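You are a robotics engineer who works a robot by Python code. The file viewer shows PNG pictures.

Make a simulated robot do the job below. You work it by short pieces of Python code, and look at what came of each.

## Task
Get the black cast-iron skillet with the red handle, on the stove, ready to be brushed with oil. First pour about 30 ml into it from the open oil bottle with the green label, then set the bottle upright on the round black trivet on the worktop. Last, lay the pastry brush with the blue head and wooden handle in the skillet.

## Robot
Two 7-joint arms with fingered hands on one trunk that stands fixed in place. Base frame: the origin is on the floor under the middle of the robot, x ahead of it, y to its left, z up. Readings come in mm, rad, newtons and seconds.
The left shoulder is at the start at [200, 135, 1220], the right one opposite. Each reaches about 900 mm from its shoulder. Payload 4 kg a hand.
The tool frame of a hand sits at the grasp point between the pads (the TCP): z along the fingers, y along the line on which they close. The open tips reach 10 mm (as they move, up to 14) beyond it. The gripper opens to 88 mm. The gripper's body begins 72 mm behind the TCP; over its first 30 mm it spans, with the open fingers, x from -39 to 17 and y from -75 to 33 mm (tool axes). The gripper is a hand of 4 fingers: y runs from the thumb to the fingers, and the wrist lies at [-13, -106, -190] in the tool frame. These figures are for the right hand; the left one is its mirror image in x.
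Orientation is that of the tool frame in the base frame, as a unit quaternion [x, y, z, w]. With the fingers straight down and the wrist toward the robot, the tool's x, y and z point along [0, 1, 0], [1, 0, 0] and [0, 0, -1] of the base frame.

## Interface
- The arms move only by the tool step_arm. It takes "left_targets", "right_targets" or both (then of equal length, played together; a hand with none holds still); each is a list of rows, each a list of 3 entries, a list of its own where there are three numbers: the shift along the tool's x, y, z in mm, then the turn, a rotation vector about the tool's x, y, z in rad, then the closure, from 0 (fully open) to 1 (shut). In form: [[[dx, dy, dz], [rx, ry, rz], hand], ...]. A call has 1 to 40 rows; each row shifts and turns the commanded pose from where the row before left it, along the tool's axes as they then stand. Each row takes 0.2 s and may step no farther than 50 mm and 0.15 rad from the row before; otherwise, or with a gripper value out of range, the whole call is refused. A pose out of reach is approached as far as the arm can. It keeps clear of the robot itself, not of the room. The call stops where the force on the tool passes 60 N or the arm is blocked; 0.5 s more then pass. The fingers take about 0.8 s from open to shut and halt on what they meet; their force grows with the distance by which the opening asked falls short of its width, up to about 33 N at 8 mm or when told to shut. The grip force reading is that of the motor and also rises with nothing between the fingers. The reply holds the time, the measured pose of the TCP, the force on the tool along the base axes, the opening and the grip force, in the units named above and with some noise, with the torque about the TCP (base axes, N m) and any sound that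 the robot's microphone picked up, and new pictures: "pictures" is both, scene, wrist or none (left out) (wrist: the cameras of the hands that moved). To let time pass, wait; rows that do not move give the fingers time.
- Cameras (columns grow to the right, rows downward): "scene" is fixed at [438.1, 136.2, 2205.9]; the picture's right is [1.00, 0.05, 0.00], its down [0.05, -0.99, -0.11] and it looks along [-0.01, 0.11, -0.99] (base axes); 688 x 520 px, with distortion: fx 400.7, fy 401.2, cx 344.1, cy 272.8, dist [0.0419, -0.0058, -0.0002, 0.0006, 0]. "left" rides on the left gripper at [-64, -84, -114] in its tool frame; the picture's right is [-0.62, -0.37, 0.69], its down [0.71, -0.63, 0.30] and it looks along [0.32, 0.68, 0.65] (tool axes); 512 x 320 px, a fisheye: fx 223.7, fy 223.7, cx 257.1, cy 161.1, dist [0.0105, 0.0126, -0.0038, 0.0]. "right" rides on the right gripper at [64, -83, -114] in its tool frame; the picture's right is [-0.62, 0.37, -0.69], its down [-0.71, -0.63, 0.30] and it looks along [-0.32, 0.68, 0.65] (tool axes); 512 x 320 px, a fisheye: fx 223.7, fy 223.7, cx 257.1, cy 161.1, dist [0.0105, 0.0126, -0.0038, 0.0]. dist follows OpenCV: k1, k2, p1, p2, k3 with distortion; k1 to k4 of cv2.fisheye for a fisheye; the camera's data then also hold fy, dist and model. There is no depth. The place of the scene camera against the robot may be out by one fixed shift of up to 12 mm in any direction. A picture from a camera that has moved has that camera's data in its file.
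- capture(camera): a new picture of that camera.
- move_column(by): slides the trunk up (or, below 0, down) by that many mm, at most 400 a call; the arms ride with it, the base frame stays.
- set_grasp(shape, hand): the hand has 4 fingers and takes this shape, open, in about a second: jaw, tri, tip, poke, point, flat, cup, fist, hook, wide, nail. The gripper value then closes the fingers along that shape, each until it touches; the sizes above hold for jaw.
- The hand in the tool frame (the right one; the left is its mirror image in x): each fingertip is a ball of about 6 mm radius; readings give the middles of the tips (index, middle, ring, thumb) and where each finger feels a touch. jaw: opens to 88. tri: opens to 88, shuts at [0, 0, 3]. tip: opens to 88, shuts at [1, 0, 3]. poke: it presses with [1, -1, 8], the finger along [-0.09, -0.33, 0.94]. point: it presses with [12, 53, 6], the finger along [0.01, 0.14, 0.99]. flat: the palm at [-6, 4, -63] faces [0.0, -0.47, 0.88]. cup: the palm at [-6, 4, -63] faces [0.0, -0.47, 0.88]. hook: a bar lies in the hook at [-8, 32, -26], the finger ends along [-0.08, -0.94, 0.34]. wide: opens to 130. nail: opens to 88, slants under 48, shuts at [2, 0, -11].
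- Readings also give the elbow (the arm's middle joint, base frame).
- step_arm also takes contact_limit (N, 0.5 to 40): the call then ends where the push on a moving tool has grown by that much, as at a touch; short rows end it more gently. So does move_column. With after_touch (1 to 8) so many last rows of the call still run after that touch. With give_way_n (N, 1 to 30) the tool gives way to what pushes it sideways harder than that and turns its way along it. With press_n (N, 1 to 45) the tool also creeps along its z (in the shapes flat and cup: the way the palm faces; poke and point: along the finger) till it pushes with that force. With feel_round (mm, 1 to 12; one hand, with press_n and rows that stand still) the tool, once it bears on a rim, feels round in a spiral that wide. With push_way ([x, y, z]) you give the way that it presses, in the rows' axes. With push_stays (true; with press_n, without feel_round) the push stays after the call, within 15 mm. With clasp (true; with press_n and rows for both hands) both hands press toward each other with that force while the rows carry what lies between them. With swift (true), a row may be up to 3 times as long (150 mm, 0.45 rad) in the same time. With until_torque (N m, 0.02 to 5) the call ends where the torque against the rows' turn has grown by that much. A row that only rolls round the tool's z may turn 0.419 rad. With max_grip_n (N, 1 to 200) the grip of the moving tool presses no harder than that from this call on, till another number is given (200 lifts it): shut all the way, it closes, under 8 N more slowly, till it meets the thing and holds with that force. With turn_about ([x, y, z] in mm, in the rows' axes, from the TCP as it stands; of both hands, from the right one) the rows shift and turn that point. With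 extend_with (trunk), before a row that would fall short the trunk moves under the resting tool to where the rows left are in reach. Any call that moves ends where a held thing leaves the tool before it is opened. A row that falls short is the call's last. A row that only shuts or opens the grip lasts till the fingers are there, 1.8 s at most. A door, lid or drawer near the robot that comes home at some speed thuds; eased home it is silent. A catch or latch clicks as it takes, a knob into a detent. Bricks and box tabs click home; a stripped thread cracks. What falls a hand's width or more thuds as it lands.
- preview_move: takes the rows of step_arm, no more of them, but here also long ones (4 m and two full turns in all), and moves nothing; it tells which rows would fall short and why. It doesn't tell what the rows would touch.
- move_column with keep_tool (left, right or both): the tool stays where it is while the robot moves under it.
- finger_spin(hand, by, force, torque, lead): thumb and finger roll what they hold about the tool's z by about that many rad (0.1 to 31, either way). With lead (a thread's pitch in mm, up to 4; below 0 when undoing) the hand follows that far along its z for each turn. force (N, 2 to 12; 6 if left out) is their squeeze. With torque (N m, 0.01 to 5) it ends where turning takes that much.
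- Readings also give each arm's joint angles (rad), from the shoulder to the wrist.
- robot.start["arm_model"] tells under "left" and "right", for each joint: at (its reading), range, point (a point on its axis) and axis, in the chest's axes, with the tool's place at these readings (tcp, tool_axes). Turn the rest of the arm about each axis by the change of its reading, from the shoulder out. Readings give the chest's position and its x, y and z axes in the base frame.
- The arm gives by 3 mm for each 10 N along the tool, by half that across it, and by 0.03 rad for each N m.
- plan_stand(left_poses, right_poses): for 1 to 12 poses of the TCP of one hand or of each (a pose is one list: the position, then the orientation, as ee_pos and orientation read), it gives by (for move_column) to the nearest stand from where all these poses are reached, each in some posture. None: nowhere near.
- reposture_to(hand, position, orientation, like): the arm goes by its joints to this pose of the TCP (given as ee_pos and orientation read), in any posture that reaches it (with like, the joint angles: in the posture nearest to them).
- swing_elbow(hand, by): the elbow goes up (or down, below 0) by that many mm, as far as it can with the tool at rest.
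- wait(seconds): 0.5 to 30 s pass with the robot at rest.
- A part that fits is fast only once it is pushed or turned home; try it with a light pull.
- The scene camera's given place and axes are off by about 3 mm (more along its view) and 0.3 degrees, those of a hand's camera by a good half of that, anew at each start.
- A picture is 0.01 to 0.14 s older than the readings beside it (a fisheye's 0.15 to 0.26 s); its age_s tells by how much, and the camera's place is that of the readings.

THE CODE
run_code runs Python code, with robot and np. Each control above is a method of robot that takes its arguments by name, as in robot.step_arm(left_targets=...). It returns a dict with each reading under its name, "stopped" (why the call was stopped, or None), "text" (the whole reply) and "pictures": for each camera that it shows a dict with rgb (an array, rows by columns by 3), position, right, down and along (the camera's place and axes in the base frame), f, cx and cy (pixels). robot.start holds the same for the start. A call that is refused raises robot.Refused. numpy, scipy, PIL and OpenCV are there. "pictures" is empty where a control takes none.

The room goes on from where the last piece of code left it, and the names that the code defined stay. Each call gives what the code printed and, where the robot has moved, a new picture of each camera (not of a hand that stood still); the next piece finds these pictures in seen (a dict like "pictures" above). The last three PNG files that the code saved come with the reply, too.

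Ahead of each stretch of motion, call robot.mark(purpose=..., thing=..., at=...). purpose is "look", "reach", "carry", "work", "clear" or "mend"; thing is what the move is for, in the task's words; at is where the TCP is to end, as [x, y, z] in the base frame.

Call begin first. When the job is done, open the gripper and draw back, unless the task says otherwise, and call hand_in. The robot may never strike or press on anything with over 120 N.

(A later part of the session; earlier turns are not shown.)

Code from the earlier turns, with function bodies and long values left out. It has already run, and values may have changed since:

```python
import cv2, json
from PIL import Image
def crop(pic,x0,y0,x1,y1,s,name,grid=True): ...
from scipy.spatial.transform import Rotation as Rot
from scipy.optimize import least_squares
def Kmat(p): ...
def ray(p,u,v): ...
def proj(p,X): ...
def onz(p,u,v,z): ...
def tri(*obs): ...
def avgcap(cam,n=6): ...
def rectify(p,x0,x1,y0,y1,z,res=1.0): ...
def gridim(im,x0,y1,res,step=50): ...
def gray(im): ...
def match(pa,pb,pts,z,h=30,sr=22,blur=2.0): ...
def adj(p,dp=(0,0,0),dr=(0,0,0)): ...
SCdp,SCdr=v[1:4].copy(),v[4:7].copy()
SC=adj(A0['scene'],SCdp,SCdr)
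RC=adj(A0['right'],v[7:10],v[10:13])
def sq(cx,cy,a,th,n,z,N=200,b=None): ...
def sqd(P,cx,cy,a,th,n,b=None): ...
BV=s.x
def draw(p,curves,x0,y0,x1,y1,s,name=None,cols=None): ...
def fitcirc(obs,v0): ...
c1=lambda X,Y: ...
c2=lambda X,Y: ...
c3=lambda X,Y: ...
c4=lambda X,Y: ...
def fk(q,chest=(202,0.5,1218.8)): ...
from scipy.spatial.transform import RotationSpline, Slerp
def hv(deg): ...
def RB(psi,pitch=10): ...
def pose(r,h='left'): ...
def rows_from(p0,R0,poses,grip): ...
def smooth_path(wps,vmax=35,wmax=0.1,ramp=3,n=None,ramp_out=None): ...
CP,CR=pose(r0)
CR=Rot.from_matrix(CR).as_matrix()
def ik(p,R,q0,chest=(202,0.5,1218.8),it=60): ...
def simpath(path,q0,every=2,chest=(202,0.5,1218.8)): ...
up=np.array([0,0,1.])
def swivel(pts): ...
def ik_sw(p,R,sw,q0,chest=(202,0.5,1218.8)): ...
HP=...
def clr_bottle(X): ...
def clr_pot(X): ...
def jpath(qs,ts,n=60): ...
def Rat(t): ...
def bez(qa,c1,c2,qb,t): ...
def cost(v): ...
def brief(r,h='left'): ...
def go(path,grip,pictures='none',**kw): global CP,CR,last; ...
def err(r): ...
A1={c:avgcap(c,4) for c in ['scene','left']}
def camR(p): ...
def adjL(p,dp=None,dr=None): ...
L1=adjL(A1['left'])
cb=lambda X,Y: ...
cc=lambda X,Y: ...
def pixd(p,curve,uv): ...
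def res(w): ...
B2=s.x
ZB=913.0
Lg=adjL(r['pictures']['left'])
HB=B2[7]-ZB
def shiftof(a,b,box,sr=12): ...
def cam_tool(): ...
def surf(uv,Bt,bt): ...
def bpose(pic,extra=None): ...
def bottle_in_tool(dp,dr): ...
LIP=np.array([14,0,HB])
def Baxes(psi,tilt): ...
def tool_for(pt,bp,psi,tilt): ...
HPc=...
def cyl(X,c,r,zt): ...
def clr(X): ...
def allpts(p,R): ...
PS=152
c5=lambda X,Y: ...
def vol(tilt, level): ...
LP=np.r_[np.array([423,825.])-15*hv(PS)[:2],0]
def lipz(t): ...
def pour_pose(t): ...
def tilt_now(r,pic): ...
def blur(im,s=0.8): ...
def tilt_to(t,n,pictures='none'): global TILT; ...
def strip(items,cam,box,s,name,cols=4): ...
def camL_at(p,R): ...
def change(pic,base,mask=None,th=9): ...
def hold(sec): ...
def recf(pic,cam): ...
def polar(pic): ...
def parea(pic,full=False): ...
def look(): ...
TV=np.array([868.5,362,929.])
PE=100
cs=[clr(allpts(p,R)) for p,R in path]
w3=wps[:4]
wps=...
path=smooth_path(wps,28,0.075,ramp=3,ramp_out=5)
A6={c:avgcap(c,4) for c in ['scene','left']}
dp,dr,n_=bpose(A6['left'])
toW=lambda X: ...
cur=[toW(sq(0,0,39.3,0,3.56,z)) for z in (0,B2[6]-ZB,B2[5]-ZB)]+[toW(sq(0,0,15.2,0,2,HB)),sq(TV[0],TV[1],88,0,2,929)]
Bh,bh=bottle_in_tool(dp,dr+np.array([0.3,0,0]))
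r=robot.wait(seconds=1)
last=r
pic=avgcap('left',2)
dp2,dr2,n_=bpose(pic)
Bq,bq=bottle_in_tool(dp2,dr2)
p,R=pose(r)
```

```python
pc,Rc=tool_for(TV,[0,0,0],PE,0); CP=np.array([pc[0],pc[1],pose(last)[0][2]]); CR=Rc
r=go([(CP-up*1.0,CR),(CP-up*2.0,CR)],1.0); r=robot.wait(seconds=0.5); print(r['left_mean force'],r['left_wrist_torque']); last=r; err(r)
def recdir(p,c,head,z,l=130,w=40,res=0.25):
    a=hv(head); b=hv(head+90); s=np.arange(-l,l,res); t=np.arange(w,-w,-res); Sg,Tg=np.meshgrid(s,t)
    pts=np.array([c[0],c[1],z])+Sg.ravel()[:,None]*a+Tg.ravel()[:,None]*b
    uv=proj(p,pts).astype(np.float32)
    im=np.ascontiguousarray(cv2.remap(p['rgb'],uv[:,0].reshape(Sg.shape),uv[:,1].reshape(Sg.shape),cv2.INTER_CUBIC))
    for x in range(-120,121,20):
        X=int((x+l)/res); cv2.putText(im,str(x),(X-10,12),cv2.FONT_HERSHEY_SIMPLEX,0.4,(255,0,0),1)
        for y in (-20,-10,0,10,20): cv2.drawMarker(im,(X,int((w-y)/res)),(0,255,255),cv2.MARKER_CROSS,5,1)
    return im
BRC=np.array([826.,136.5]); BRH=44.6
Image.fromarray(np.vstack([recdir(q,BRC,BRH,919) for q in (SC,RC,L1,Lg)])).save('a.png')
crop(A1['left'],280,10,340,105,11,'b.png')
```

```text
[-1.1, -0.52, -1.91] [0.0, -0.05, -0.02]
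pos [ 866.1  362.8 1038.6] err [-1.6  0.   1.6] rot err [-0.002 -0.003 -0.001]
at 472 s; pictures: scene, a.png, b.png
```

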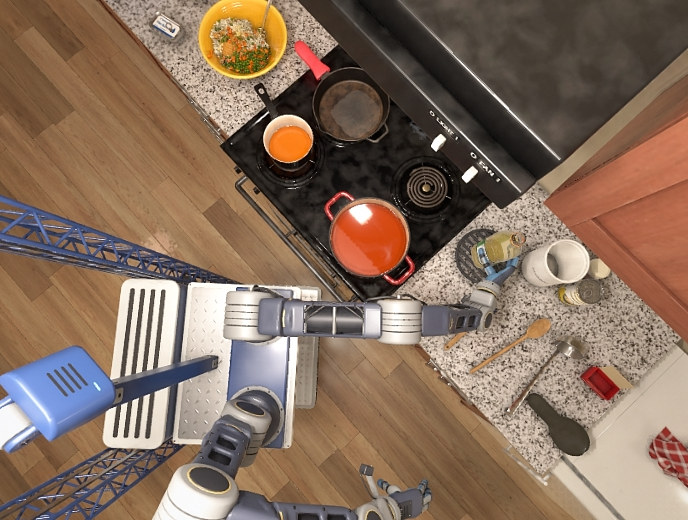

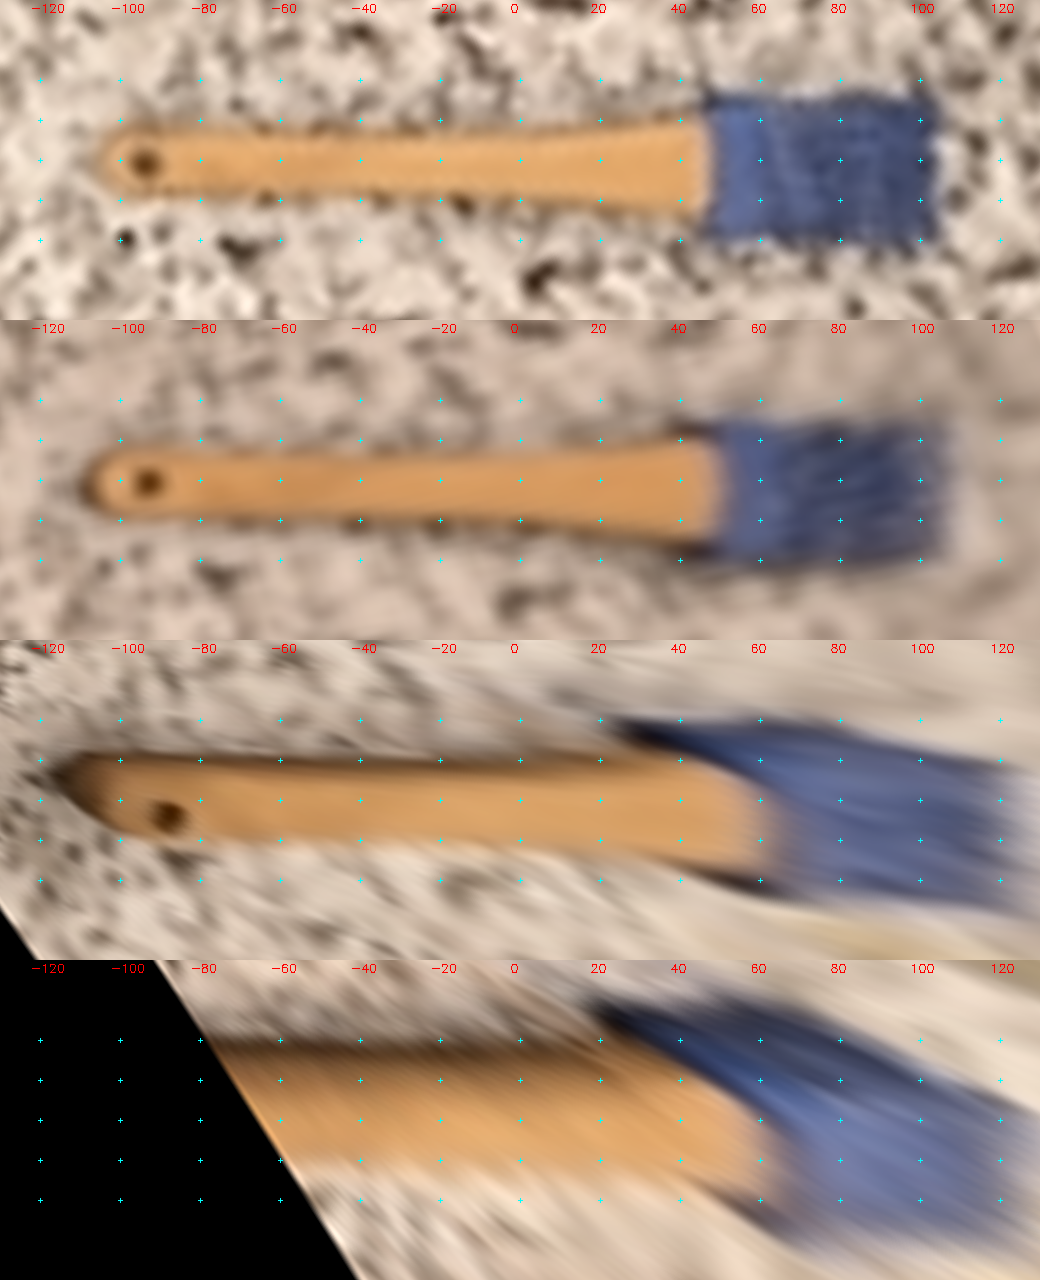

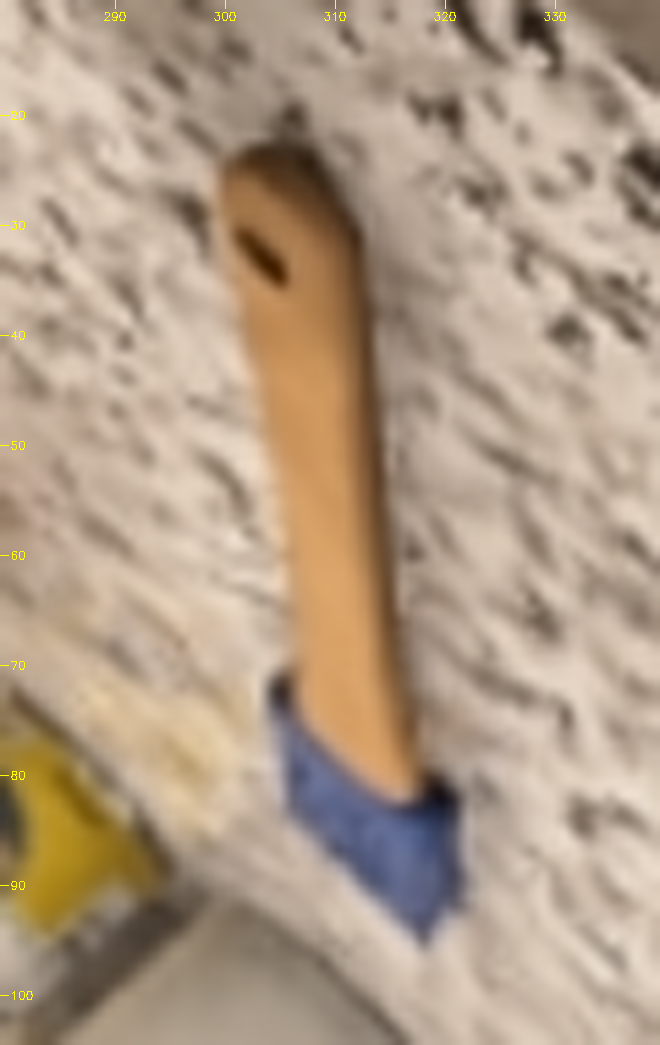

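```python
robot.mark(purpose='clear',thing='oil bottle',at=[880.,285.,1045.])
r=go([(CP,CR)]*4,[0.5,0.36,0.25,0.12]); brief(r)
pic=avgcap('left',2); dp2,dr2,n_=bpose(pic); Bq,bq=bottle_in_tool(dp2,dr2); p,R=pose(r); print(dp2,dr2,n_,'axis',(R@Bq)[:,2],'base',p+R@bq)
BOT=(p+R@bq)
def Rdown(xhead,tilt=0):
    x=hv(xhead); z=-up; R=np.stack([x,np.cross(z,x),z],1); return R
BRH=44.2; BRC=np.array([826.,136.5,0])-1.2*hv(134.2)
SG=8.0; GP=BRC+SG*hv(BRH); RD=Rdown(BRH)
def clr_b2(X):
    Y=X-np.array([BOT[0]-BV[0],BOT[1]-BV[1],18]); return clr_bottle(Y)
Rm2=Slerp([0,1],Rot.from_matrix([CR,RD]))
wps=[(CP,CR),(CP-62*hv(PE)+up*4,CR),(np.array([872,222,1040.]),Rm2(0.3).as_matrix()),(np.array([845,160,1015.]),Rm2(0.78).as_matrix()),(GP+up*975,RD)]
path=smooth_path(wps,28,0.12,ramp=2,ramp_out=2); print(len(path))
for p,R in path:
    X=np.vstack([p+HP@R.T,p+HPc@R.T]); c=clr(X); print(p.round(),round(clr_b2(p+HP@R.T)),round(clr_b2(p+HPc[27:]@R.T)),c['pot'],c['crock'],round(X[:,2].min()-913))
qq=simpath(path+[(GP+up*922,RD)],last['left_joint angles'],4)
print(robot.preview_move(left_targets=rows_from(CP,CR,path+[(GP+up*922,RD)],0.1))['text'])
```

```text
{'stopped': None, 'clock': 474.4, 'left_ee_pos': [866.2, 362.7, 1038.5], 'left_orientation': [0.506, 0.573, 0.404, -0.502], 'left_ft_force': [0.0, 0.4, -0.4], 'left_mean force': [0.27, -0.04, -0.72], 'left_wrist_torque': [-0.01, 0.01, 0.0], 'left_grip_width': 114.0, 'left_grasp_force': 0.1, 'left_shape': 'wide', 'left_fingertips': [[-5.7, 62.7, -5.9], [9.9, 62.7, -4.4], [23.9, 62.5, -8.7], [-0.4, -63.0, -6.8]], 'left_joint angles': [0.002, 1.241, -0.084, 1.178, 1.325, -1.054, -2.183], 'left_elbow': [552.7, 137.2, 1301.6], "left joints allow a turn about the tool's z of": [0.524, -1.047], 'chest position': [201.5, -0.3, 1221.7]}
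[-3.1 -3.8 -1.7] [ 2.7 -0.5  0.1] 10 axis [-0.003 -0.014  1.   ] base [864.721 360.447 931.892]
19
[ 870.  354. 1038.] 17 108 166 43 62
[ 873.  337. 1039.] 30 123 167 40 63
[ 877.  311. 1041.] 42 146 170 36 64
[ 880.  284. 1042.] 57 172 174 39 73
[ 879.  262. 1042.] 69 194 178 47 91
[ 877.  246. 1041.] 75 200 179 57 99
[ 875.  233. 1041.] 79 202 179 67 98
[ 872.  221. 1040.] 82 202 179 78 96
[ 869.  210. 1039.] 85 201 179 90 96
[ 865.  200. 1038.] 87 199 179 102 95
[ 861.  190. 1037.] 89 194 179 114 95
[ 857.  181. 1034.] 91 188 179 127 93
[ 853.  173. 1029.] 93 180 178 139 91
[ 849.  166. 1023.] 94 163 177 149 87
[ 844.  159. 1013.] 96 144 177 160 81
[ 840.  153. 1002.] 97 123 178 171 73
[836. 147. 989.] 99 102 167 181 64
[834. 143. 980.] 101 85 157 188 57
[833. 141. 975.] 102 76 153 190 54
0 tcp [ 870.  354. 1038.] q [-0.01  1.25 -0.08  1.15  1.34 -1.07 -2.21] elb [ 555.  135. 1297.] wr [ 797.  155. 1087.] err 0.0
4 tcp [ 879.  262. 1042.] q [-0.08  1.18  0.03  1.19  1.43 -1.05 -2.29] elb [ 547.  105. 1322.] wr [ 795.   76. 1119.] err 0.0
8 tcp [ 869.  210. 1039.] q [ 0.04  0.98  0.2   1.41  1.5  -0.7  -2.36] elb [ 520.  140. 1391.] wr [ 765.   90. 1188.] err 0.0
12 tcp [ 853.  173. 1029.] q [ 0.29  0.93  0.45  1.48  1.81 -0.4  -2.78] elb [ 501.  209. 1408.] wr [ 753.  141. 1220.] err 0.0
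16 tcp [836. 147. 989.] q [ 0.78  1.59  1.49  1.4   1.57 -0.88 -2.98] elb [ 482.  363. 1211.] wr [ 763.  209. 1185.] err 10.3
19 tcp [833. 141. 922.] q [ 0.78  1.79  1.57  1.3   1.57 -0.89 -2.98] elb [ 478.  355. 1141.] wr [ 771.  226. 1114.] err 16.4
left hand would fall short: row 16, 17, 18, 19, 20 (row 16: joint 7 at its end (1 is at the shoulder); short by 13.0 mm and 0.105 rad; another posture of the arm reaches the last pose; with extend_with the robot looks for a place from which the rows are in reach)
left fingertips at the last pose, as now bent (base frame): [[870.0, 92.0, 927.0], [881.0, 103.0, 926.0], [891.0, 112.0, 929.0], [786.0, 186.0, 928.0]]
at 474 s; pictures: scene, left
```

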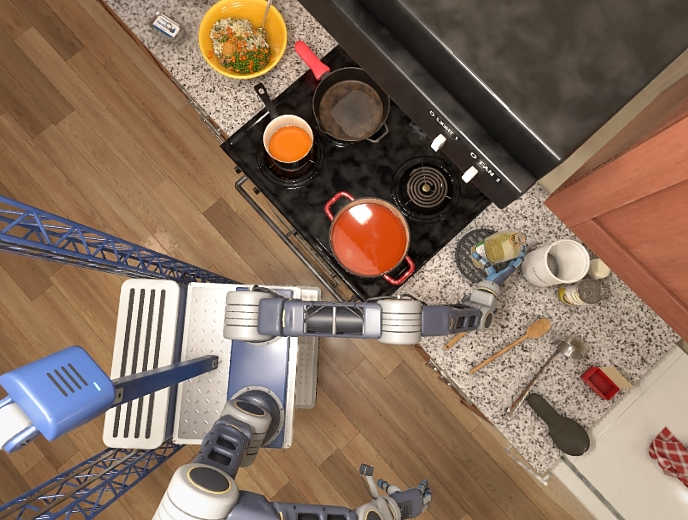

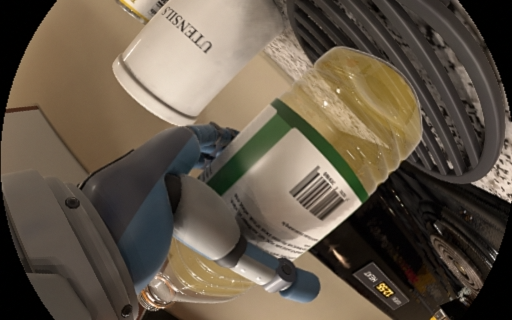

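```python
qn=np.array(last['left_joint angles'])
for name,p,R in [('above brush',GP+up*975,RD),('brush',GP+up*922,RD)]+[('sk%d'%h,np.array([423,824,955.]),Rdown(h)) for h in (100,120,140,160,180)]:
    for sw in (-20,0,20):
        q,c=ik_sw(p,R,sw,np.array([0.2 if name[0]!='s' else 1.3,1.1,0,1.4,0.0,0.7,-1.])); print(name,sw,q.round(2),round(c,5),fk(q)[2][3].round())
```

```text
above brush -20 [-0.07  1.07 -0.4   1.36  1.39  0.83 -1.91] 0.0 [ 534.  125. 1361.]
above brush 0 [ 0.16  1.03 -0.    1.36  1.03  0.61 -1.79] 0.0 [ 525.  187. 1372.]
above brush 20 [ 0.39  1.07  0.4   1.36  0.48  0.45 -1.46] 0.0 [ 514.  249. 1361.]
brush -20 [-0.06  1.18 -0.37  1.31  1.46  0.79 -1.99] 0.0 [ 547.  129. 1325.]
brush 0 [ 0.16  1.14 -0.    1.31  1.12  0.58 -1.9 ] 0.0 [ 540.  189. 1336.]
brush 20 [ 0.37  1.18  0.37  1.31  0.58  0.41 -1.58] 0.0 [ 528.  249. 1325.]
sk100 -20 [ 1.36  1.59 -0.44  0.22  1.11  1.21 -1.47] 0.00057 [ 261.  490. 1180.]
sk100 0 [ 1.39  1.58 -0.16  0.22  0.82  1.18 -1.45] 0.00057 [ 261.  490. 1180.]
sk100 20 [ 1.4   1.58  0.01  0.22  0.64  1.17 -1.43] 0.00057 [ 261.  490. 1180.]
sk120 -20 [ 1.26  1.37 -0.36  0.72  1.12  0.86 -1.42] 0.0 [ 297.  482. 1259.]
sk120 0 [ 1.38  1.35 -0.    0.72  0.72  0.76 -1.31] 0.0 [ 269.  488. 1264.]
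sk120 20 [ 1.5   1.37  0.35  0.72  0.27  0.7  -1.14] 0.0 [ 240.  493. 1259.]
sk140 -20 [ 1.18  1.26 -0.37  0.97  1.18  0.58 -1.23] 0.0 [ 323.  468. 1296.]
sk140 0 [ 1.34  1.23 -0.    0.97  0.69  0.44 -1.03] 0.0 [ 281.  478. 1303.]
sk140 20 [ 1.5   1.26  0.36  0.97  0.01  0.38 -0.62] 0.0 [ 240.  487. 1296.]
sk160 -20 [ 1.11  1.22 -0.37  1.07  0.99  0.35 -0.76] 0.0 [ 345.  455. 1311.]
sk160 0 [ 1.28  1.19 -0.    1.07  0.16  0.24 -0.21] 0.0 [ 299.  469. 1319.]
sk160 20 [ 1.46  1.22  0.37  1.07 -0.79  0.3   0.47] 0.0 [ 252.  482. 1311.]
sk180 -20 [ 1.05  1.22 -0.37  1.07  0.2   0.29  0.32] 0.0 [ 363.  446. 1310.]
sk180 0 [ 1.22  1.19 -0.    1.07 -0.66  0.34  0.92] 0.0 [ 319.  463. 1318.]
sk180 20 [ 1.4   1.22  0.37  1.07 -1.21  0.49  1.19] 0.0 [ 273.  478. 1310.]
at 474 s; pictures: none, as the robot has not moved
```

```python
pb=CP-70*hv(PE)+up*3
qa,_=ik_sw(pb,CR,-3,qn); qb,_=ik_sw(GP+up*972,RD,-3,np.array([0.16,1.03,0,1.36,1.03,0.61,-1.79]))
print(qa,qb)
mid=[fk(qa+(qb-qa)*t)[:2] for t in (0.2,0.35,0.5,0.65,0.82)]
wps=[(CP,CR),(CP-40*hv(PE)+up*2,CR)]+mid+[(GP+up*972,RD)]
path=smooth_path(wps,28,0.125,ramp=2,ramp_out=2); print(len(path))
for p,R in path:
    X=np.vstack([p+HP@R.T,p+HPc@R.T]); c=clr(X); print(p.round(),round(clr_b2(p+HP@R.T)),round(clr_b2(p+HPc[27:]@R.T)),c['pot'],c['crock'],round(X[:,2].min()-913))
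qq=simpath(path+[(GP+up*922,RD)],qn,3)
print(robot.preview_move(left_targets=rows_from(CP,CR,path+[(GP+up*922,RD)],0.1))['text'])
```

```text
[-0.094  1.277 -0.053  1.08   1.429 -1.134 -2.282] [ 0.123  1.04  -0.06   1.354  1.1    0.639 -1.824]
17
[ 869.  354. 1038.] 17 109 165 43 63
[ 871.  335. 1040.] 32 125 165 42 64
[ 882.  310. 1035.] 35 146 174 30 65
[ 898.  295. 1023.] 29 155 189 17 68
[ 911.  286. 1012.] 22 149 203 10 72
[ 920.  277. 1000.] 17 142 204 9 61
[925. 267. 990.] 15 135 195 15 51
[927. 255. 980.] 18 129 186 27 42
[926. 242. 972.] 23 124 178 38 35
[922. 227. 966.] 30 121 171 53 30
[914. 212. 961.] 39 112 165 72 27
[903. 197. 959.] 49 103 160 93 27
[889. 182. 958.] 60 94 156 116 29
[873. 167. 961.] 73 87 154 140 34
[853. 154. 966.] 87 80 152 166 41
[840. 145. 970.] 97 77 151 183 48
[833. 141. 972.] 102 75 150 190 51
0 tcp [ 869.  354. 1038.] q [-0.01  1.25 -0.08  1.16  1.34 -1.07 -2.21] elb [ 554.  135. 1298.] wr [ 796.  154. 1087.] err 0.0
3 tcp [ 898.  295. 1023.] q [-0.04  1.25 -0.01  1.12  1.35 -0.97 -2.24] elb [ 554.  121. 1299.] wr [ 804.  113. 1097.] err 0.0
6 tcp [925. 267. 990.] q [ 0.05  1.2   0.08  1.17  1.25 -0.62 -2.17] elb [ 550.  149. 1316.] wr [ 800.  139. 1114.] err 0.0
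9 tcp [922. 227. 966.] q [ 0.15  1.15  0.17  1.23  1.27 -0.27 -2.22] elb [ 542.  181. 1333.] wr [ 791.  170. 1130.] err 0.0
12 tcp [889. 182. 958.] q [ 0.59  1.33  0.95  1.29  1.58 -0.46 -2.98] elb [ 512.  309. 1285.] wr [ 781.  199. 1146.] err 2.5
15 tcp [840. 145. 970.] q [ 0.78  1.7   1.59  1.33  1.57 -0.93 -2.98] elb [ 481.  360. 1172.] wr [ 772.  223. 1162.] err 14.3
17 tcp [833. 141. 922.] q [ 0.78  1.79  1.57  1.3   1.57 -0.89 -2.98] elb [ 478.  355. 1141.] wr [ 771.  226. 1114.] err 16.4
every row is in reach
left fingertips at the last pose, as now bent (base frame): [[870.0, 91.0, 927.0], [881.0, 102.0, 926.0], [892.0, 112.0, 929.0], [787.0, 186.0, 928.0]]
at 474 s; pictures: scene
```

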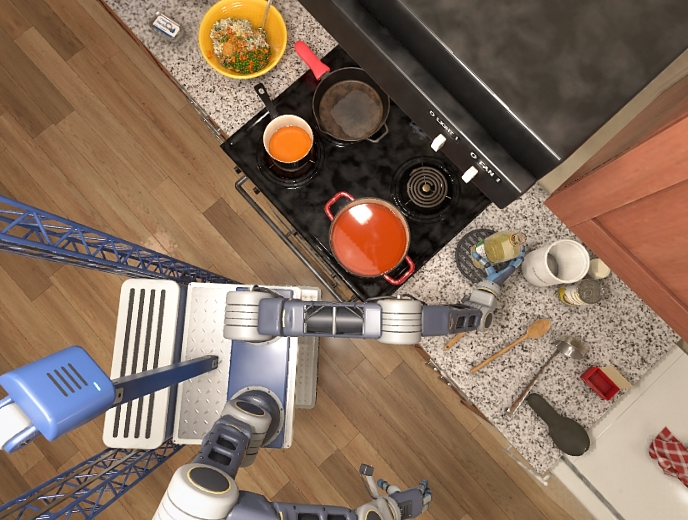

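```python
HPh=np.array([[x,y,z] for x in (-12,10,32) for y,z in [(70,0),(68,-35),(55,-60),(33,-90),(0,-63),(-40,-65)]]+[[x,y,z] for x in (-12,12) for y,z in [(-62,-40),(-70,0),(-55,0),(-75,-90)]],float)
pb=CP-72*hv(PE)+up*3
qa,_=ik_sw(pb,CR,-3,qn)
TT=np.linspace(0,1,16)
def cost(v):
    c1=qa+(qb-qa)/3; c2=qa+2*(qb-qa)/3
    c1[[0,1,3,5]]+=v[:4]; c2[[0,1,3,5]]+=v[4:]
    Q=bez(qa,c1,c2,qb,TT); r=[]; P=[]
    for q in Q:
        p,R,pts,_=fk(q); X=p+HPh@R.T; P.append(p)
        r+=[max(0,55-clr_b2(X))*.3,max(0,60-cyl(X,(1060,333),68,1062))*.3,max(0,965-X[:,2].min())*.3]
    P=np.array(P); r+=list(np.linalg.norm(np.diff(P,axis=0),axis=1)*.15)+list(v*4.0)+list(np.diff(np.vstack([pb+18*hv(PE),P]),2,axis=0).ravel()*.25)
    return np.array(r),Q
s=least_squares(lambda v:cost(v)[0],np.array([-.1,-.1,.1,0.01,-.1,-.1,.1,0.01]),diff_step=1e-2,max_nfev=60); print(s.x)
Q=cost(s.x)[1]; print(Q[::3].round(2))
wps=[(CP,CR),(CP-45*hv(PE)+up*1,CR)]+[fk(q)[:2] for q in Q[2:-1:2]]+[(GP+up*972,RD)]
path=smooth_path(wps,28,0.125,ramp=2,ramp_out=2); print(len(path))
for p,R in path:
    X=np.vstack([p+HPh@R.T,p+HPc[27:]@R.T]); c=clr(X); print(p.round(),round(clr_b2(p+HPh@R.T)),round(clr_b2(p+HPc[27:]@R.T)),c['pot'],c['crock'],round(X[:,2].min()-913))
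qq=simpath(path+[(GP+up*922,RD)],qn,3)
print(robot.preview_move(left_targets=rows_from(CP,CR,path+[(GP+up*922,RD)],0.1))['text'])
```

```text
[-0.204 -0.195  0.436 -0.331 -0.024 -0.289  0.375 -0.061]
[[-0.1   1.28 -0.05  1.08  1.43 -1.14 -2.29]
 [-0.13  1.13 -0.05  1.34  1.37 -0.91 -2.19]
 [-0.1   1.02 -0.06  1.48  1.3  -0.59 -2.1 ]
 [-0.03  0.95 -0.06  1.53  1.23 -0.19 -2.01]
 [ 0.05  0.96 -0.06  1.48  1.17  0.23 -1.92]
 [ 0.12  1.04 -0.06  1.35  1.1   0.64 -1.82]]
18
[ 870.  354. 1037.] 5 108 174 49 62
[ 873.  336. 1038.] 10 124 174 47 62
[ 876.  309. 1038.] 26 149 175 46 64
[ 876.  281. 1037.] 46 175 177 51 70
[ 874.  257. 1033.] 64 197 177 64 81
[ 870.  244. 1027.] 72 200 176 75 92
[ 867.  234. 1020.] 76 199 176 84 83
[ 865.  225. 1012.] 81 195 177 94 76
[ 862.  215. 1005.] 85 189 178 104 70
[860. 206. 999.] 90 182 180 114 65
[858. 197. 994.] 95 174 183 124 62
[855. 187. 990.] 99 166 179 135 61
[852. 178. 987.] 105 152 174 147 60
[848. 168. 984.] 110 134 169 160 61
[844. 159. 981.] 116 115 163 173 61
[839. 150. 977.] 123 95 156 187 61
[835. 144. 974.] 126 82 152 196 60
[833. 141. 972.] 126 75 150 197 59
0 tcp [ 870.  354. 1037.] q [-0.01  1.25 -0.08  1.15  1.34 -1.07 -2.21] elb [ 555.  135. 1297.] wr [ 797.  154. 1086.] err 0.0
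3 tcp [ 876.  281. 1037.] q [-0.09  1.22 -0.02  1.18  1.38 -1.09 -2.25] elb [ 551.  104. 1308.] wr [ 793.   89. 1096.] err 0.0
6 tcp [ 867.  234. 1020.] q [-0.05  1.06  0.06  1.43  1.27 -0.8  -2.17] elb [ 532.  116. 1364.] wr [ 754.   87. 1133.] err 0.0
9 tcp [860. 206. 999.] q [ 0.08  0.98  0.16  1.52  1.23 -0.47 -2.15] elb [ 519.  154. 1391.] wr [ 741.  121. 1161.] err 0.0
12 tcp [852. 178. 987.] q [ 0.19  0.96  0.21  1.51  1.83 -0.1  -2.74] elb [ 512.  188. 1397.] wr [ 745.  166. 1176.] err 0.0
15 tcp [839. 150. 977.] q [ 0.79  1.58  1.44  1.4   1.57 -0.82 -2.98] elb [ 481.  365. 1211.] wr [ 761.  212. 1171.] err 10.3
18 tcp [833. 141. 922.] q [ 0.78  1.79  1.57  1.3   1.57 -0.89 -2.98] elb [ 478.  355. 1141.] wr [ 771.  226. 1114.] err 16.4
every row is in reach
left fingertips at the last pose, as now bent (base frame): [[870.0, 91.0, 927.0], [882.0, 102.0, 926.0], [892.0, 112.0, 929.0], [787.0, 186.0, 928.0]]
at 474 s; pictures: scene
```

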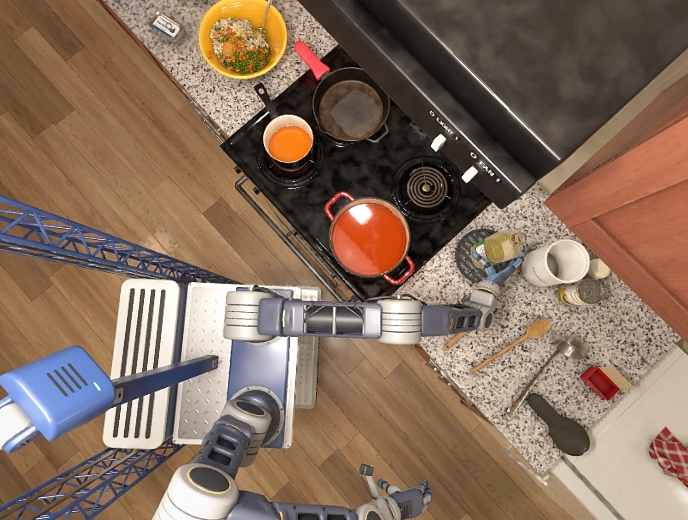

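```python
gr=np.interp(np.arange(len(path)),[0,5,14,len(path)-1],[0.12,0.12,0.68,0.68])
print(robot.preview_move(left_targets=rows_from(CP,CR,path,gr))['text'])
robot.mark(purpose='reach',thing='pastry brush with the blue head and wooden handle',at=[float(a) for a in GP+up*922])
r=go(path,gr); err(r); brief(r)
A7={c:avgcap(c,4) for c in ['scene','left']}
L7=adjL(A7['left']); S7=adj(A7['scene'],SCdp,SCdr)
Image.fromarray(np.vstack([recdir(q,BRC,BRH,z) for q,z in ((SC,919),(L7,919),(L7,922))])).save('a.png')
crop(A7['left'],150,60,450,320,4,'b.png')
cur=[sq(BOT[0],BOT[1],39.3,np.radians(10),3.56,z) for z in (931,)]+[sq(BOT[0],BOT[1],15.2,0,2,931+HB),sq(TV[0],TV[1],88,0,2,929)]
draw(S7,cur,440,205,560,305,8,'c.png')
```

```text
left hand would fall short: row 15, 16, 17, 18 (row 15: joint 7 at its end (1 is at the shoulder); short by 5.0 mm and 0.07 rad; another posture of the arm reaches the last pose; with extend_with the robot looks for a place from which the rows are in reach)
left fingertips at the last pose, as now bent (base frame): [[870.0, 91.0, 977.0], [882.0, 102.0, 976.0], [892.0, 112.0, 979.0], [787.0, 186.0, 978.0]]
pos [844.  160.4 981.2] err [11.4 19.2  9.2] rot err [ 0.246 -0.121  0.126]
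{'stopped': None, 'clock': 478.9, 'left_ee_pos': [844.0, 160.4, 981.2], 'left_orientation': [0.892, 0.43, 0.102, -0.091], 'left_ft_force': [-0.2, -0.1, 0.5], 'left_wrist_torque': [0.04, -0.01, -0.02], 'left_grip_width': 41.1, 'left_grasp_force': 0.1, 'left_shape': 'wide', 'left_fingertips': [[-4.4, 26.5, 3.9], [9.3, 26.8, 3.1], [23.9, 27.4, -0.4], [-0.3, -27.0, 1.9]], 'left_joint angles': [0.686, 1.272, 1.047, 1.487, 1.567, -0.539, -2.997], 'left_elbow': [489.7, 334.4, 1308.6], 'left hand out of reach, approached as far as the arm can': 'row 15 (row 15: joint 7 at its end (1 is at the shoulder); short by 6.0 mm and 0.07 rad)', "left joints allow a turn about the tool's z of": [0.0, 0.0], 'chest position': [201.9, 1.4, 1221.4]}
at 479 s; pictures: scene, left, a.png, b.png, c.png
```

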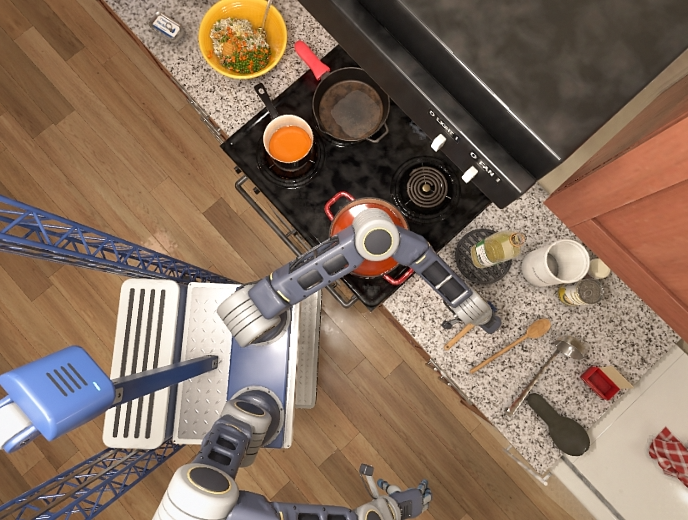

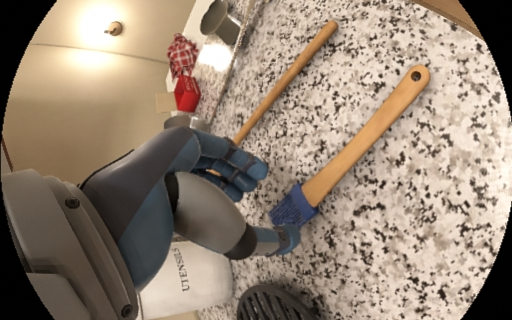

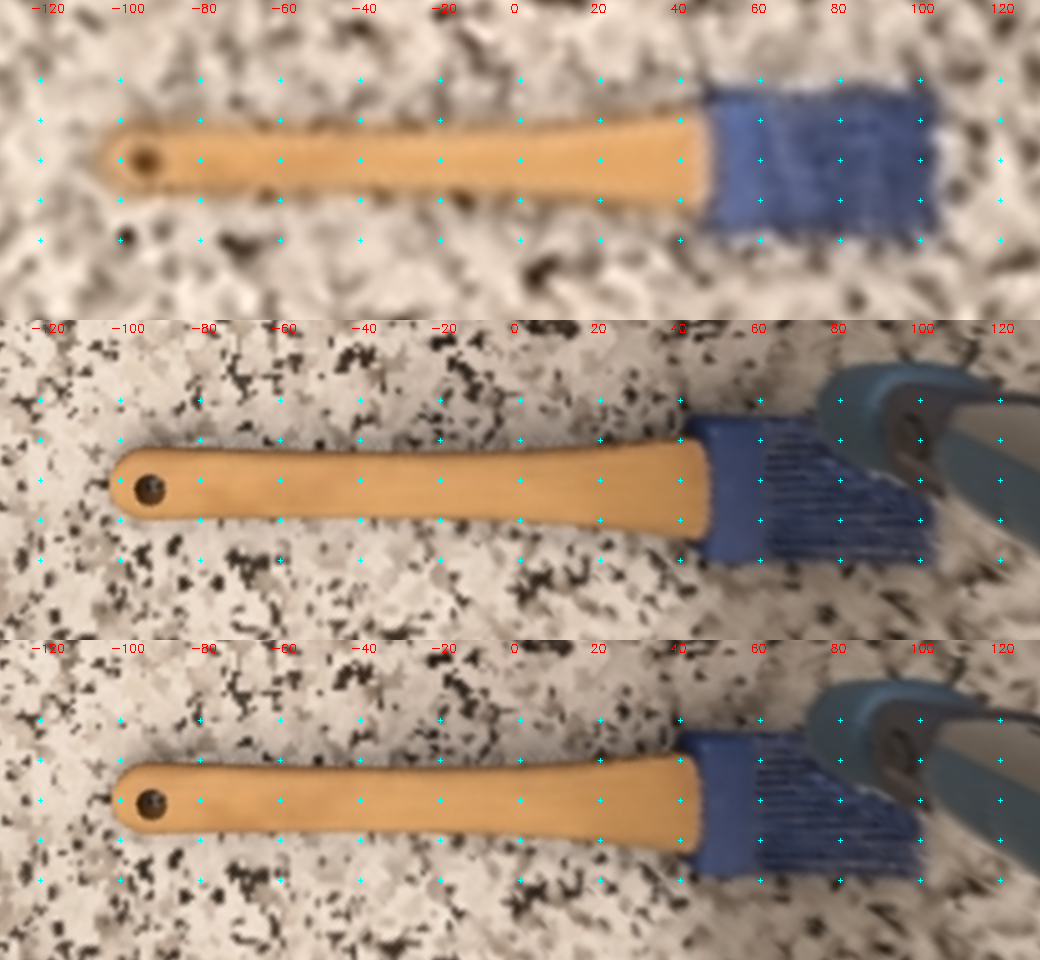

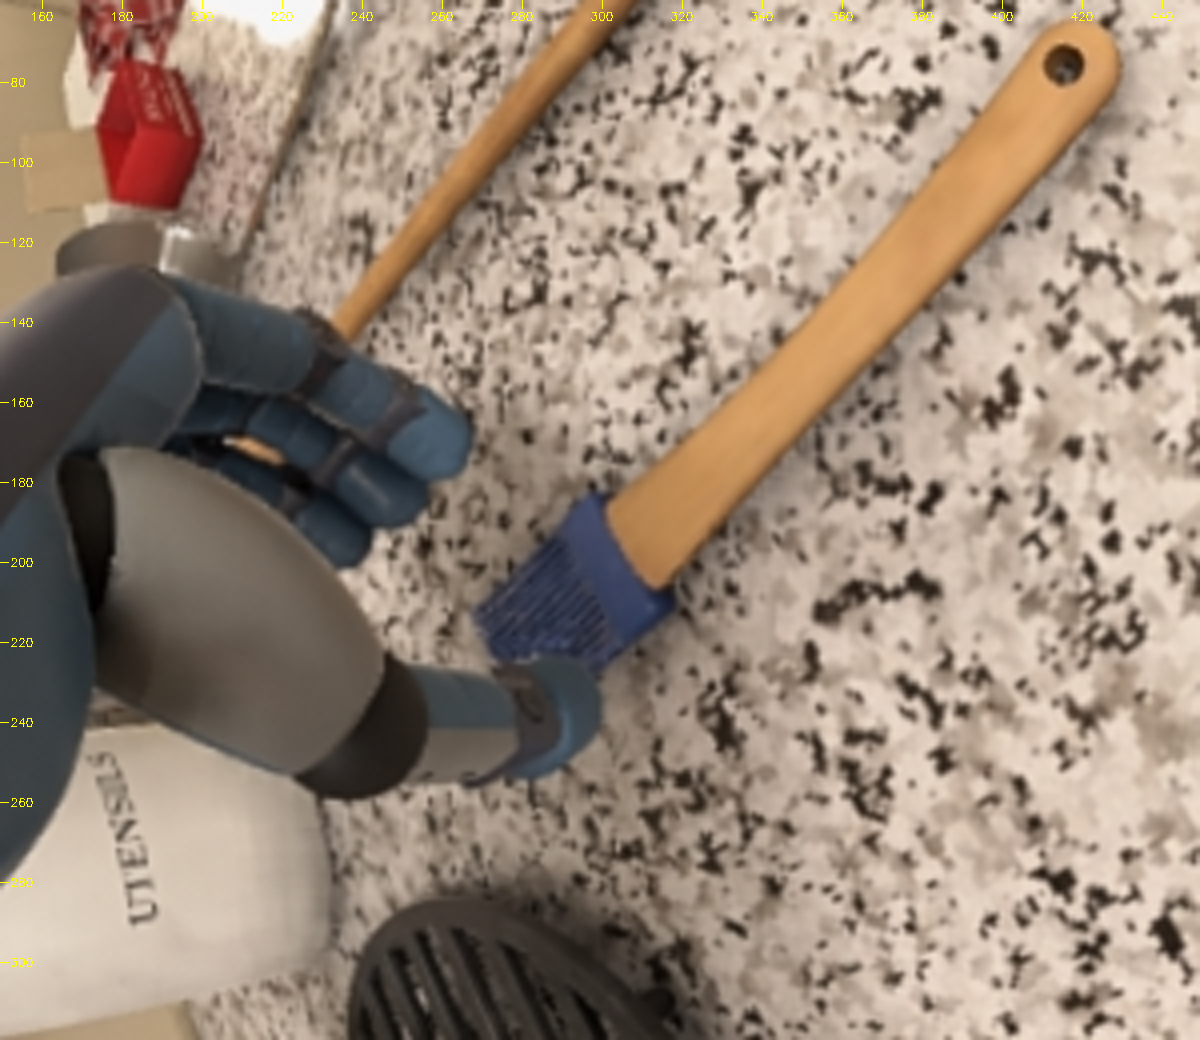

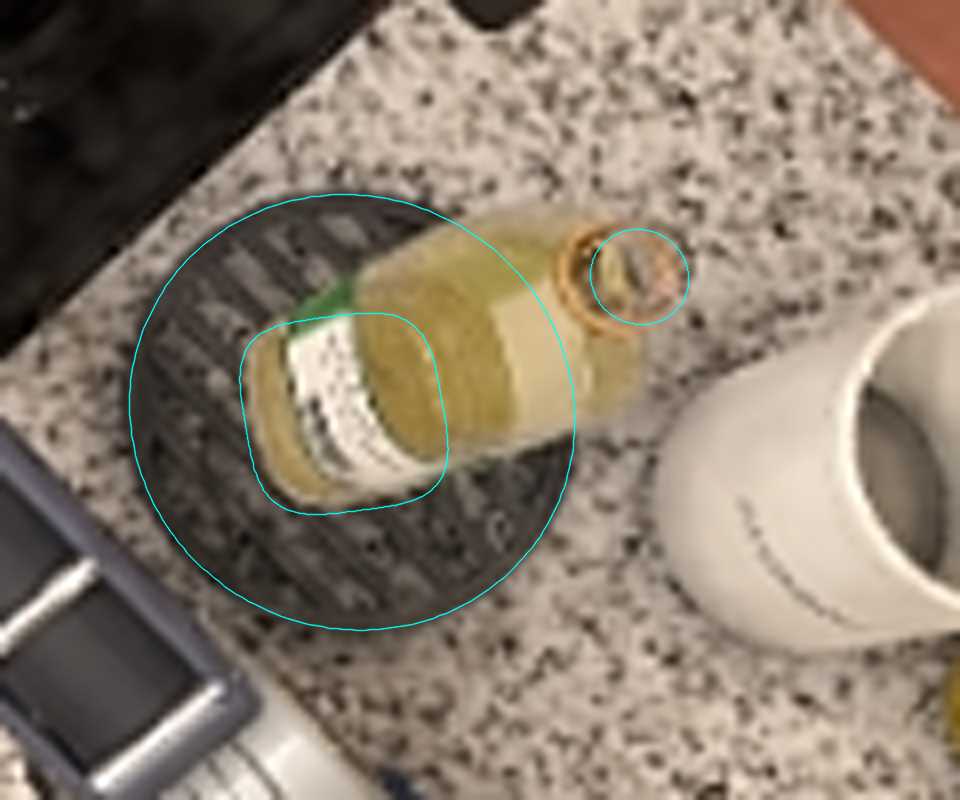

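```python
CP,CR=pose(last); qn=np.array(last['left_joint angles'])
print(swivel(fk(qn)[2]))
for sw in (0,15,30):
    qb,c=ik_sw(GP+up*975,RD,sw,np.array([0.16,1.03,0,1.36,1.03,0.61,-1.79])); print(sw,qb.round(2),c)
    for t in np.linspace(0,1,7):
        p,R,pts,_=fk(qn+(qb-qn)*t); X=np.vstack([p+HPc@R.T]); print('  ',p.round(),'low',round(X[:,2].min()),'bottle',round(clr_b2(X)),'crock',clr(X)['crock'],'elb',pts[3].round(),'z',R[:,2].round(2))
```

```text
56.11382316094879
0 [ 0.16  1.03 -0.    1.36  1.03  0.61 -1.79] 4.3632129946659044e-31
   [844. 162. 983.] low 966 bottle 95 crock 160 elb [ 492.  332. 1308.] z [ 0.11  0.25 -0.96]
   [860. 154. 965.] low 951 bottle 100 crock 155 elb [ 504.  308. 1317.] z [ 0.17  0.22 -0.96]
   [869. 146. 954.] low 938 bottle 107 crock 157 elb [ 514.  283. 1326.] z [ 0.21  0.18 -0.96]
   [871. 139. 950.] low 932 bottle 98 crock 164 elb [ 521.  259. 1337.] z [ 0.23  0.12 -0.97]
   [865. 135. 952.] low 935 bottle 87 crock 174 elb [ 525.  234. 1348.] z [ 0.2   0.06 -0.98]
   [852. 135. 960.] low 946 bottle 78 crock 183 elb [ 526.  211. 1360.] z [ 0.12  0.02 -0.99]
   [833. 141. 975.] low 967 bottle 76 crock 190 elb [ 525.  187. 1372.] z [-0. -0. -1.]
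15 [ 0.34  1.06  0.3   1.36  0.64  0.48 -1.57] 1.5761727219425785e-23
   [844. 162. 983.] low 966 bottle 95 crock 160 elb [ 492.  332. 1308.] z [ 0.11  0.25 -0.96]
   [868. 160. 980.] low 965 bottle 94 crock 145 elb [ 499.  316. 1317.] z [ 0.2   0.22 -0.95]
   [882. 152. 980.] low 961 bottle 101 crock 145 elb [ 506.  299. 1326.] z [ 0.27  0.17 -0.95]
   [886. 141. 980.] low 959 bottle 101 crock 154 elb [ 511.  283. 1336.] z [ 0.29  0.1  -0.95]
   [878. 133. 979.] low 959 bottle 91 crock 168 elb [ 514.  266. 1345.] z [ 0.25  0.03 -0.97]
   [859. 132. 976.] low 961 bottle 82 crock 182 elb [ 516.  250. 1356.] z [ 0.15 -0.01 -0.99]
   [833. 141. 975.] low 967 bottle 76 crock 190 elb [ 517.  234. 1366.] z [-0. -0. -1.]
30 [ 0.49  1.12  0.58  1.36  0.11  0.42 -1.2 ] 1.3750999187761824e-20
   [844. 162. 983.] low 966 bottle 95 crock 160 elb [ 492.  332. 1308.] z [ 0.11  0.25 -0.96]
   [877. 163. 993.] low 976 bottle 91 crock 137 elb [ 496.  323. 1314.] z [ 0.24  0.22 -0.95]
   [ 896.  153. 1004.] low 980 bottle 101 crock 136 elb [ 499.  314. 1321.] z [ 0.33  0.14 -0.93]
   [ 899.  138. 1008.] low 982 bottle 103 crock 151 elb [ 502.  305. 1327.] z [ 0.36  0.05 -0.93]
   [ 888.  126. 1003.] low 980 bottle 93 crock 164 elb [ 505.  295. 1334.] z [ 0.31 -0.03 -0.95]
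   [864. 125. 991.] low 973 bottle 84 crock 181 elb [ 507.  286. 1341.] z [ 0.18 -0.05 -0.98]
   [833. 141. 975.] low 967 bottle 76 crock 190 elb [ 508.  277. 1348.] z [-0. -0. -1.]
at 479 s; pictures: none, as the robot has not moved
```

```python
GP=BRC+SG*hv(BRH)-1.0*hv(BRH+90); BRH2=43.7; RD=Rdown(BRH2)
qb,c=ik_sw(GP+up*972,RD,15,np.array([0.34,1.06,0.3,1.36,0.64,0.48,-1.57]))
robot.mark(purpose='mend',thing='pastry brush: free the wrist from its joint limit',at=[float(a) for a in GP+up*972])
r=robot.reposture_to(hand='left',position=[float(a) for a in GP+up*972],orientation=[float(a) for a in Rot.from_matrix(RD).as_quat()],like=[float(a) for a in qb]); last=r
CP,CR=GP+up*972,RD; err(r); brief(r)
A8={c:avgcap(c,4) for c in ['left']}; L8=adjL(A8['left'])
Image.fromarray(np.vstack([recdir(q,BRC,BRH,z) for q,z in ((SC,919),(L7,919),(L8,919))])).save('a.png')
pts_=[(700+i,j) for i,j in [(60,130),(80,160),(100,60),(120,90),(140,110),(110,180),(90,20),(150,70)]]
for z in (911,913,915): 
    m=match(L7,L8,pts_,z,h=14,sr=8,blur=1.0); m2=match(SC,L8,pts_,z,h=18,sr=10,blur=2.5); print(z,m[:,2:].mean(0).round(2),m[:,2:4].std(0).round(2),m2[:,2:].mean(0).round(2),m2[:,2:4].std(0).round(2))
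```

```text
pos [832.2 141.8 972.5] err [-1.1  1.3  0.5] rot err [-0.005  0.002 -0.003]
{'stopped': None, 'clock': 482.0, 'left_ee_pos': [832.2, 141.8, 972.5], 'left_orientation': [0.929, 0.371, -0.002, 0.002], 'left_ft_force': [0.0, -0.3, -0.9], 'left_wrist_torque': [0.02, 0.02, -0.01], 'left_grip_width': 41.1, 'left_grasp_force': 0.0, 'left_shape': 'wide', 'left_fingertips': [[-4.4, 26.5, 3.9], [9.3, 26.8, 3.1], [23.9, 27.4, -0.4], [-0.3, -27.0, 1.9]], 'left_joint angles': [0.351, 1.068, 0.326, 1.349, 0.613, 0.482, -1.56], 'left_elbow': [517.0, 238.9, 1363.9], 'chest position': [201.9, 1.3, 1221.0]}
911 [-0.15 -2.42  0.96] [0.06 0.04] [-1.71 -1.46  0.88] [0.37 0.85]
913 [-0.22 -2.63  0.96] [0.04 0.04] [-1.34 -2.07  0.89] [0.69 1.37]
915 [-0.27 -2.82  0.97] [0.04 0.05] [-0.99 -2.7   0.89] [1.02 1.87]
at 482 s; pictures: scene, left, a.png
```

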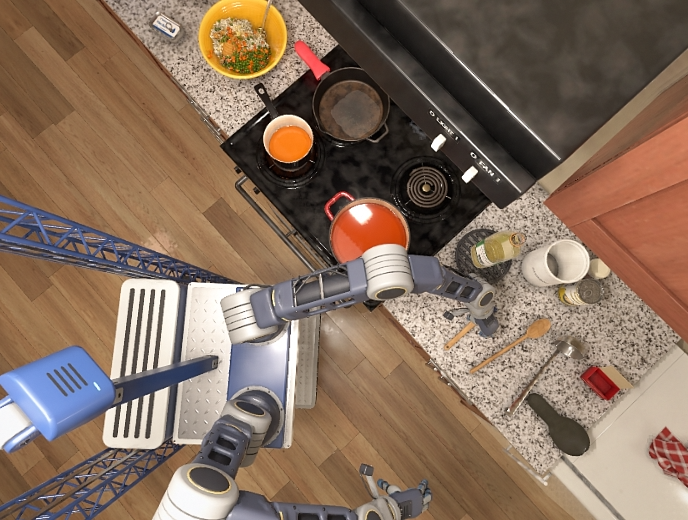

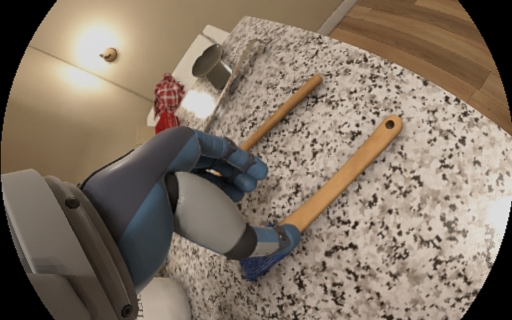

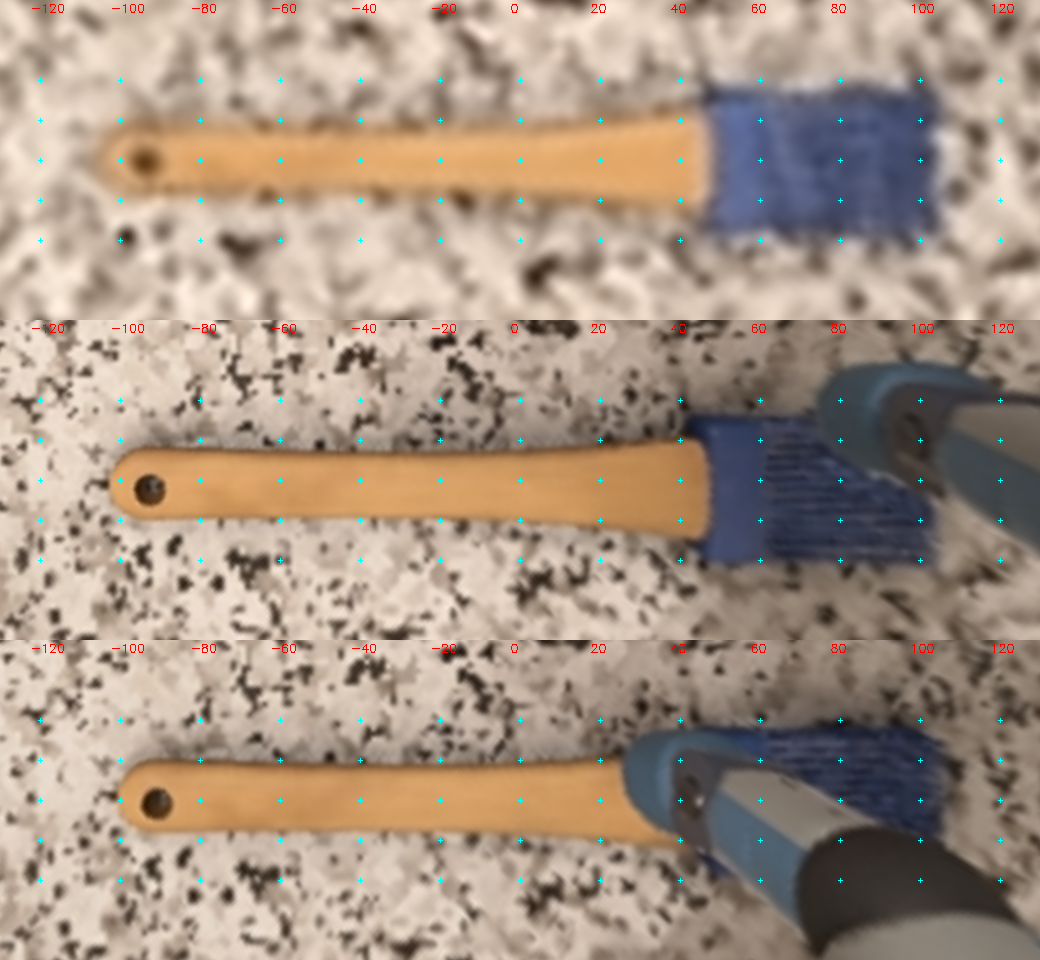

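```python
def go(path,grip,pictures='none',check=True,**kw):
    global CP,CR,last
    rows=rows_from(CP,CR,path,grip)
    if check:
        t=robot.preview_move(left_targets=rows)['text']
        assert t.startswith('every row'),t
    r=robot.step_arm(left_targets=rows,pictures=pictures,**kw); last=r
    p,R=pose(r)
    if r['stopped'] is None: CP,CR=np.array(path[-1][0],float),np.array(path[-1][1])
    else:
        print('STOPPED',r['stopped']); a=CP; d=np.array(path[-1][0])-a; d/=max(np.linalg.norm(d),1e-9); CP=a+d*((p-a)@d); CR=np.array(path[-1][1])
    return r
GP=GP+0.8*hv(BRH+90)
robot.mark(purpose='reach',thing='pastry brush with the blue head and wooden handle',at=[float(a) for a in GP+up*922])
r=go(smooth_path([(CP,CR),(GP+up*929,RD)],15,0.1,ramp=1,ramp_out=1),0.72); err(r); print(r['left_fingertips'],r['left_ft_force'])
r=go(smooth_path([(CP,CR),(GP+up*917,RD)],1.5,0.1,ramp=0),0.72,contact_limit=2.5); err(r); brief(r)
r=robot.wait(seconds=0.5); print(r['left_mean force'])
crop(robot.capture(camera='left')['pictures']['left'],180,100,400,300,5,'a.png')
```

```text
pos [832.6 141.3 928.9] err [-0.1  0.2 -0.1] rot err [-0.004  0.    -0.005]
[[-5.3, 24.0, 4.0], [9.2, 23.6, 4.5], [22.7, 25.3, 1.3], [0.1, -25.0, 1.9]] [-0.3, 0.5, 0.3]
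STOPPED stopped in row 9 (left hand): the force on the tool changed by as much as was asked; the commanded pose now lies on the row's line, as far along as the tool got
pos [832.2 141.1 919. ] err [-0.5  0.   0. ] rot err [-0.004  0.    -0.005]
{'stopped': "stopped in row 9 (left hand): the force on the tool changed by as much as was asked; the commanded pose now lies on the row's line, as far along as the tool got", 'clock': 485.6, 'left_ee_pos': [832.2, 141.1, 919.0], 'left_orientation': [0.929, 0.37, -0.001, 0.002], 'left_ft_force': [0.8, -0.5, 0.5], 'left_wrist_torque': [0.01, -0.02, 0.01], 'left_grip_width': 36.1, 'left_grasp_force': 0.1, 'left_shape': 'wide', 'left_fingertips': [[-5.3, 24.0, 4.0], [8.5, 23.4, 3.1], [22.7, 25.3, 1.3], [0.1, -25.0, 1.9]], 'left_touch': [[-7.5, 25.2, 9.8], None, None, None], 'left_joint angles': [0.37, 1.183, 0.361, 1.309, 0.606, 0.422, -1.618], 'left_elbow': [528.2, 248.5, 1323.9], "left joints allow a turn about the tool's z of": [0.873, -2.793], 'chest position': [201.9, 1.3, 1221.0]}
[0.56, 0.31, 0.61]
at 486 s; pictures: scene, left, a.png
```

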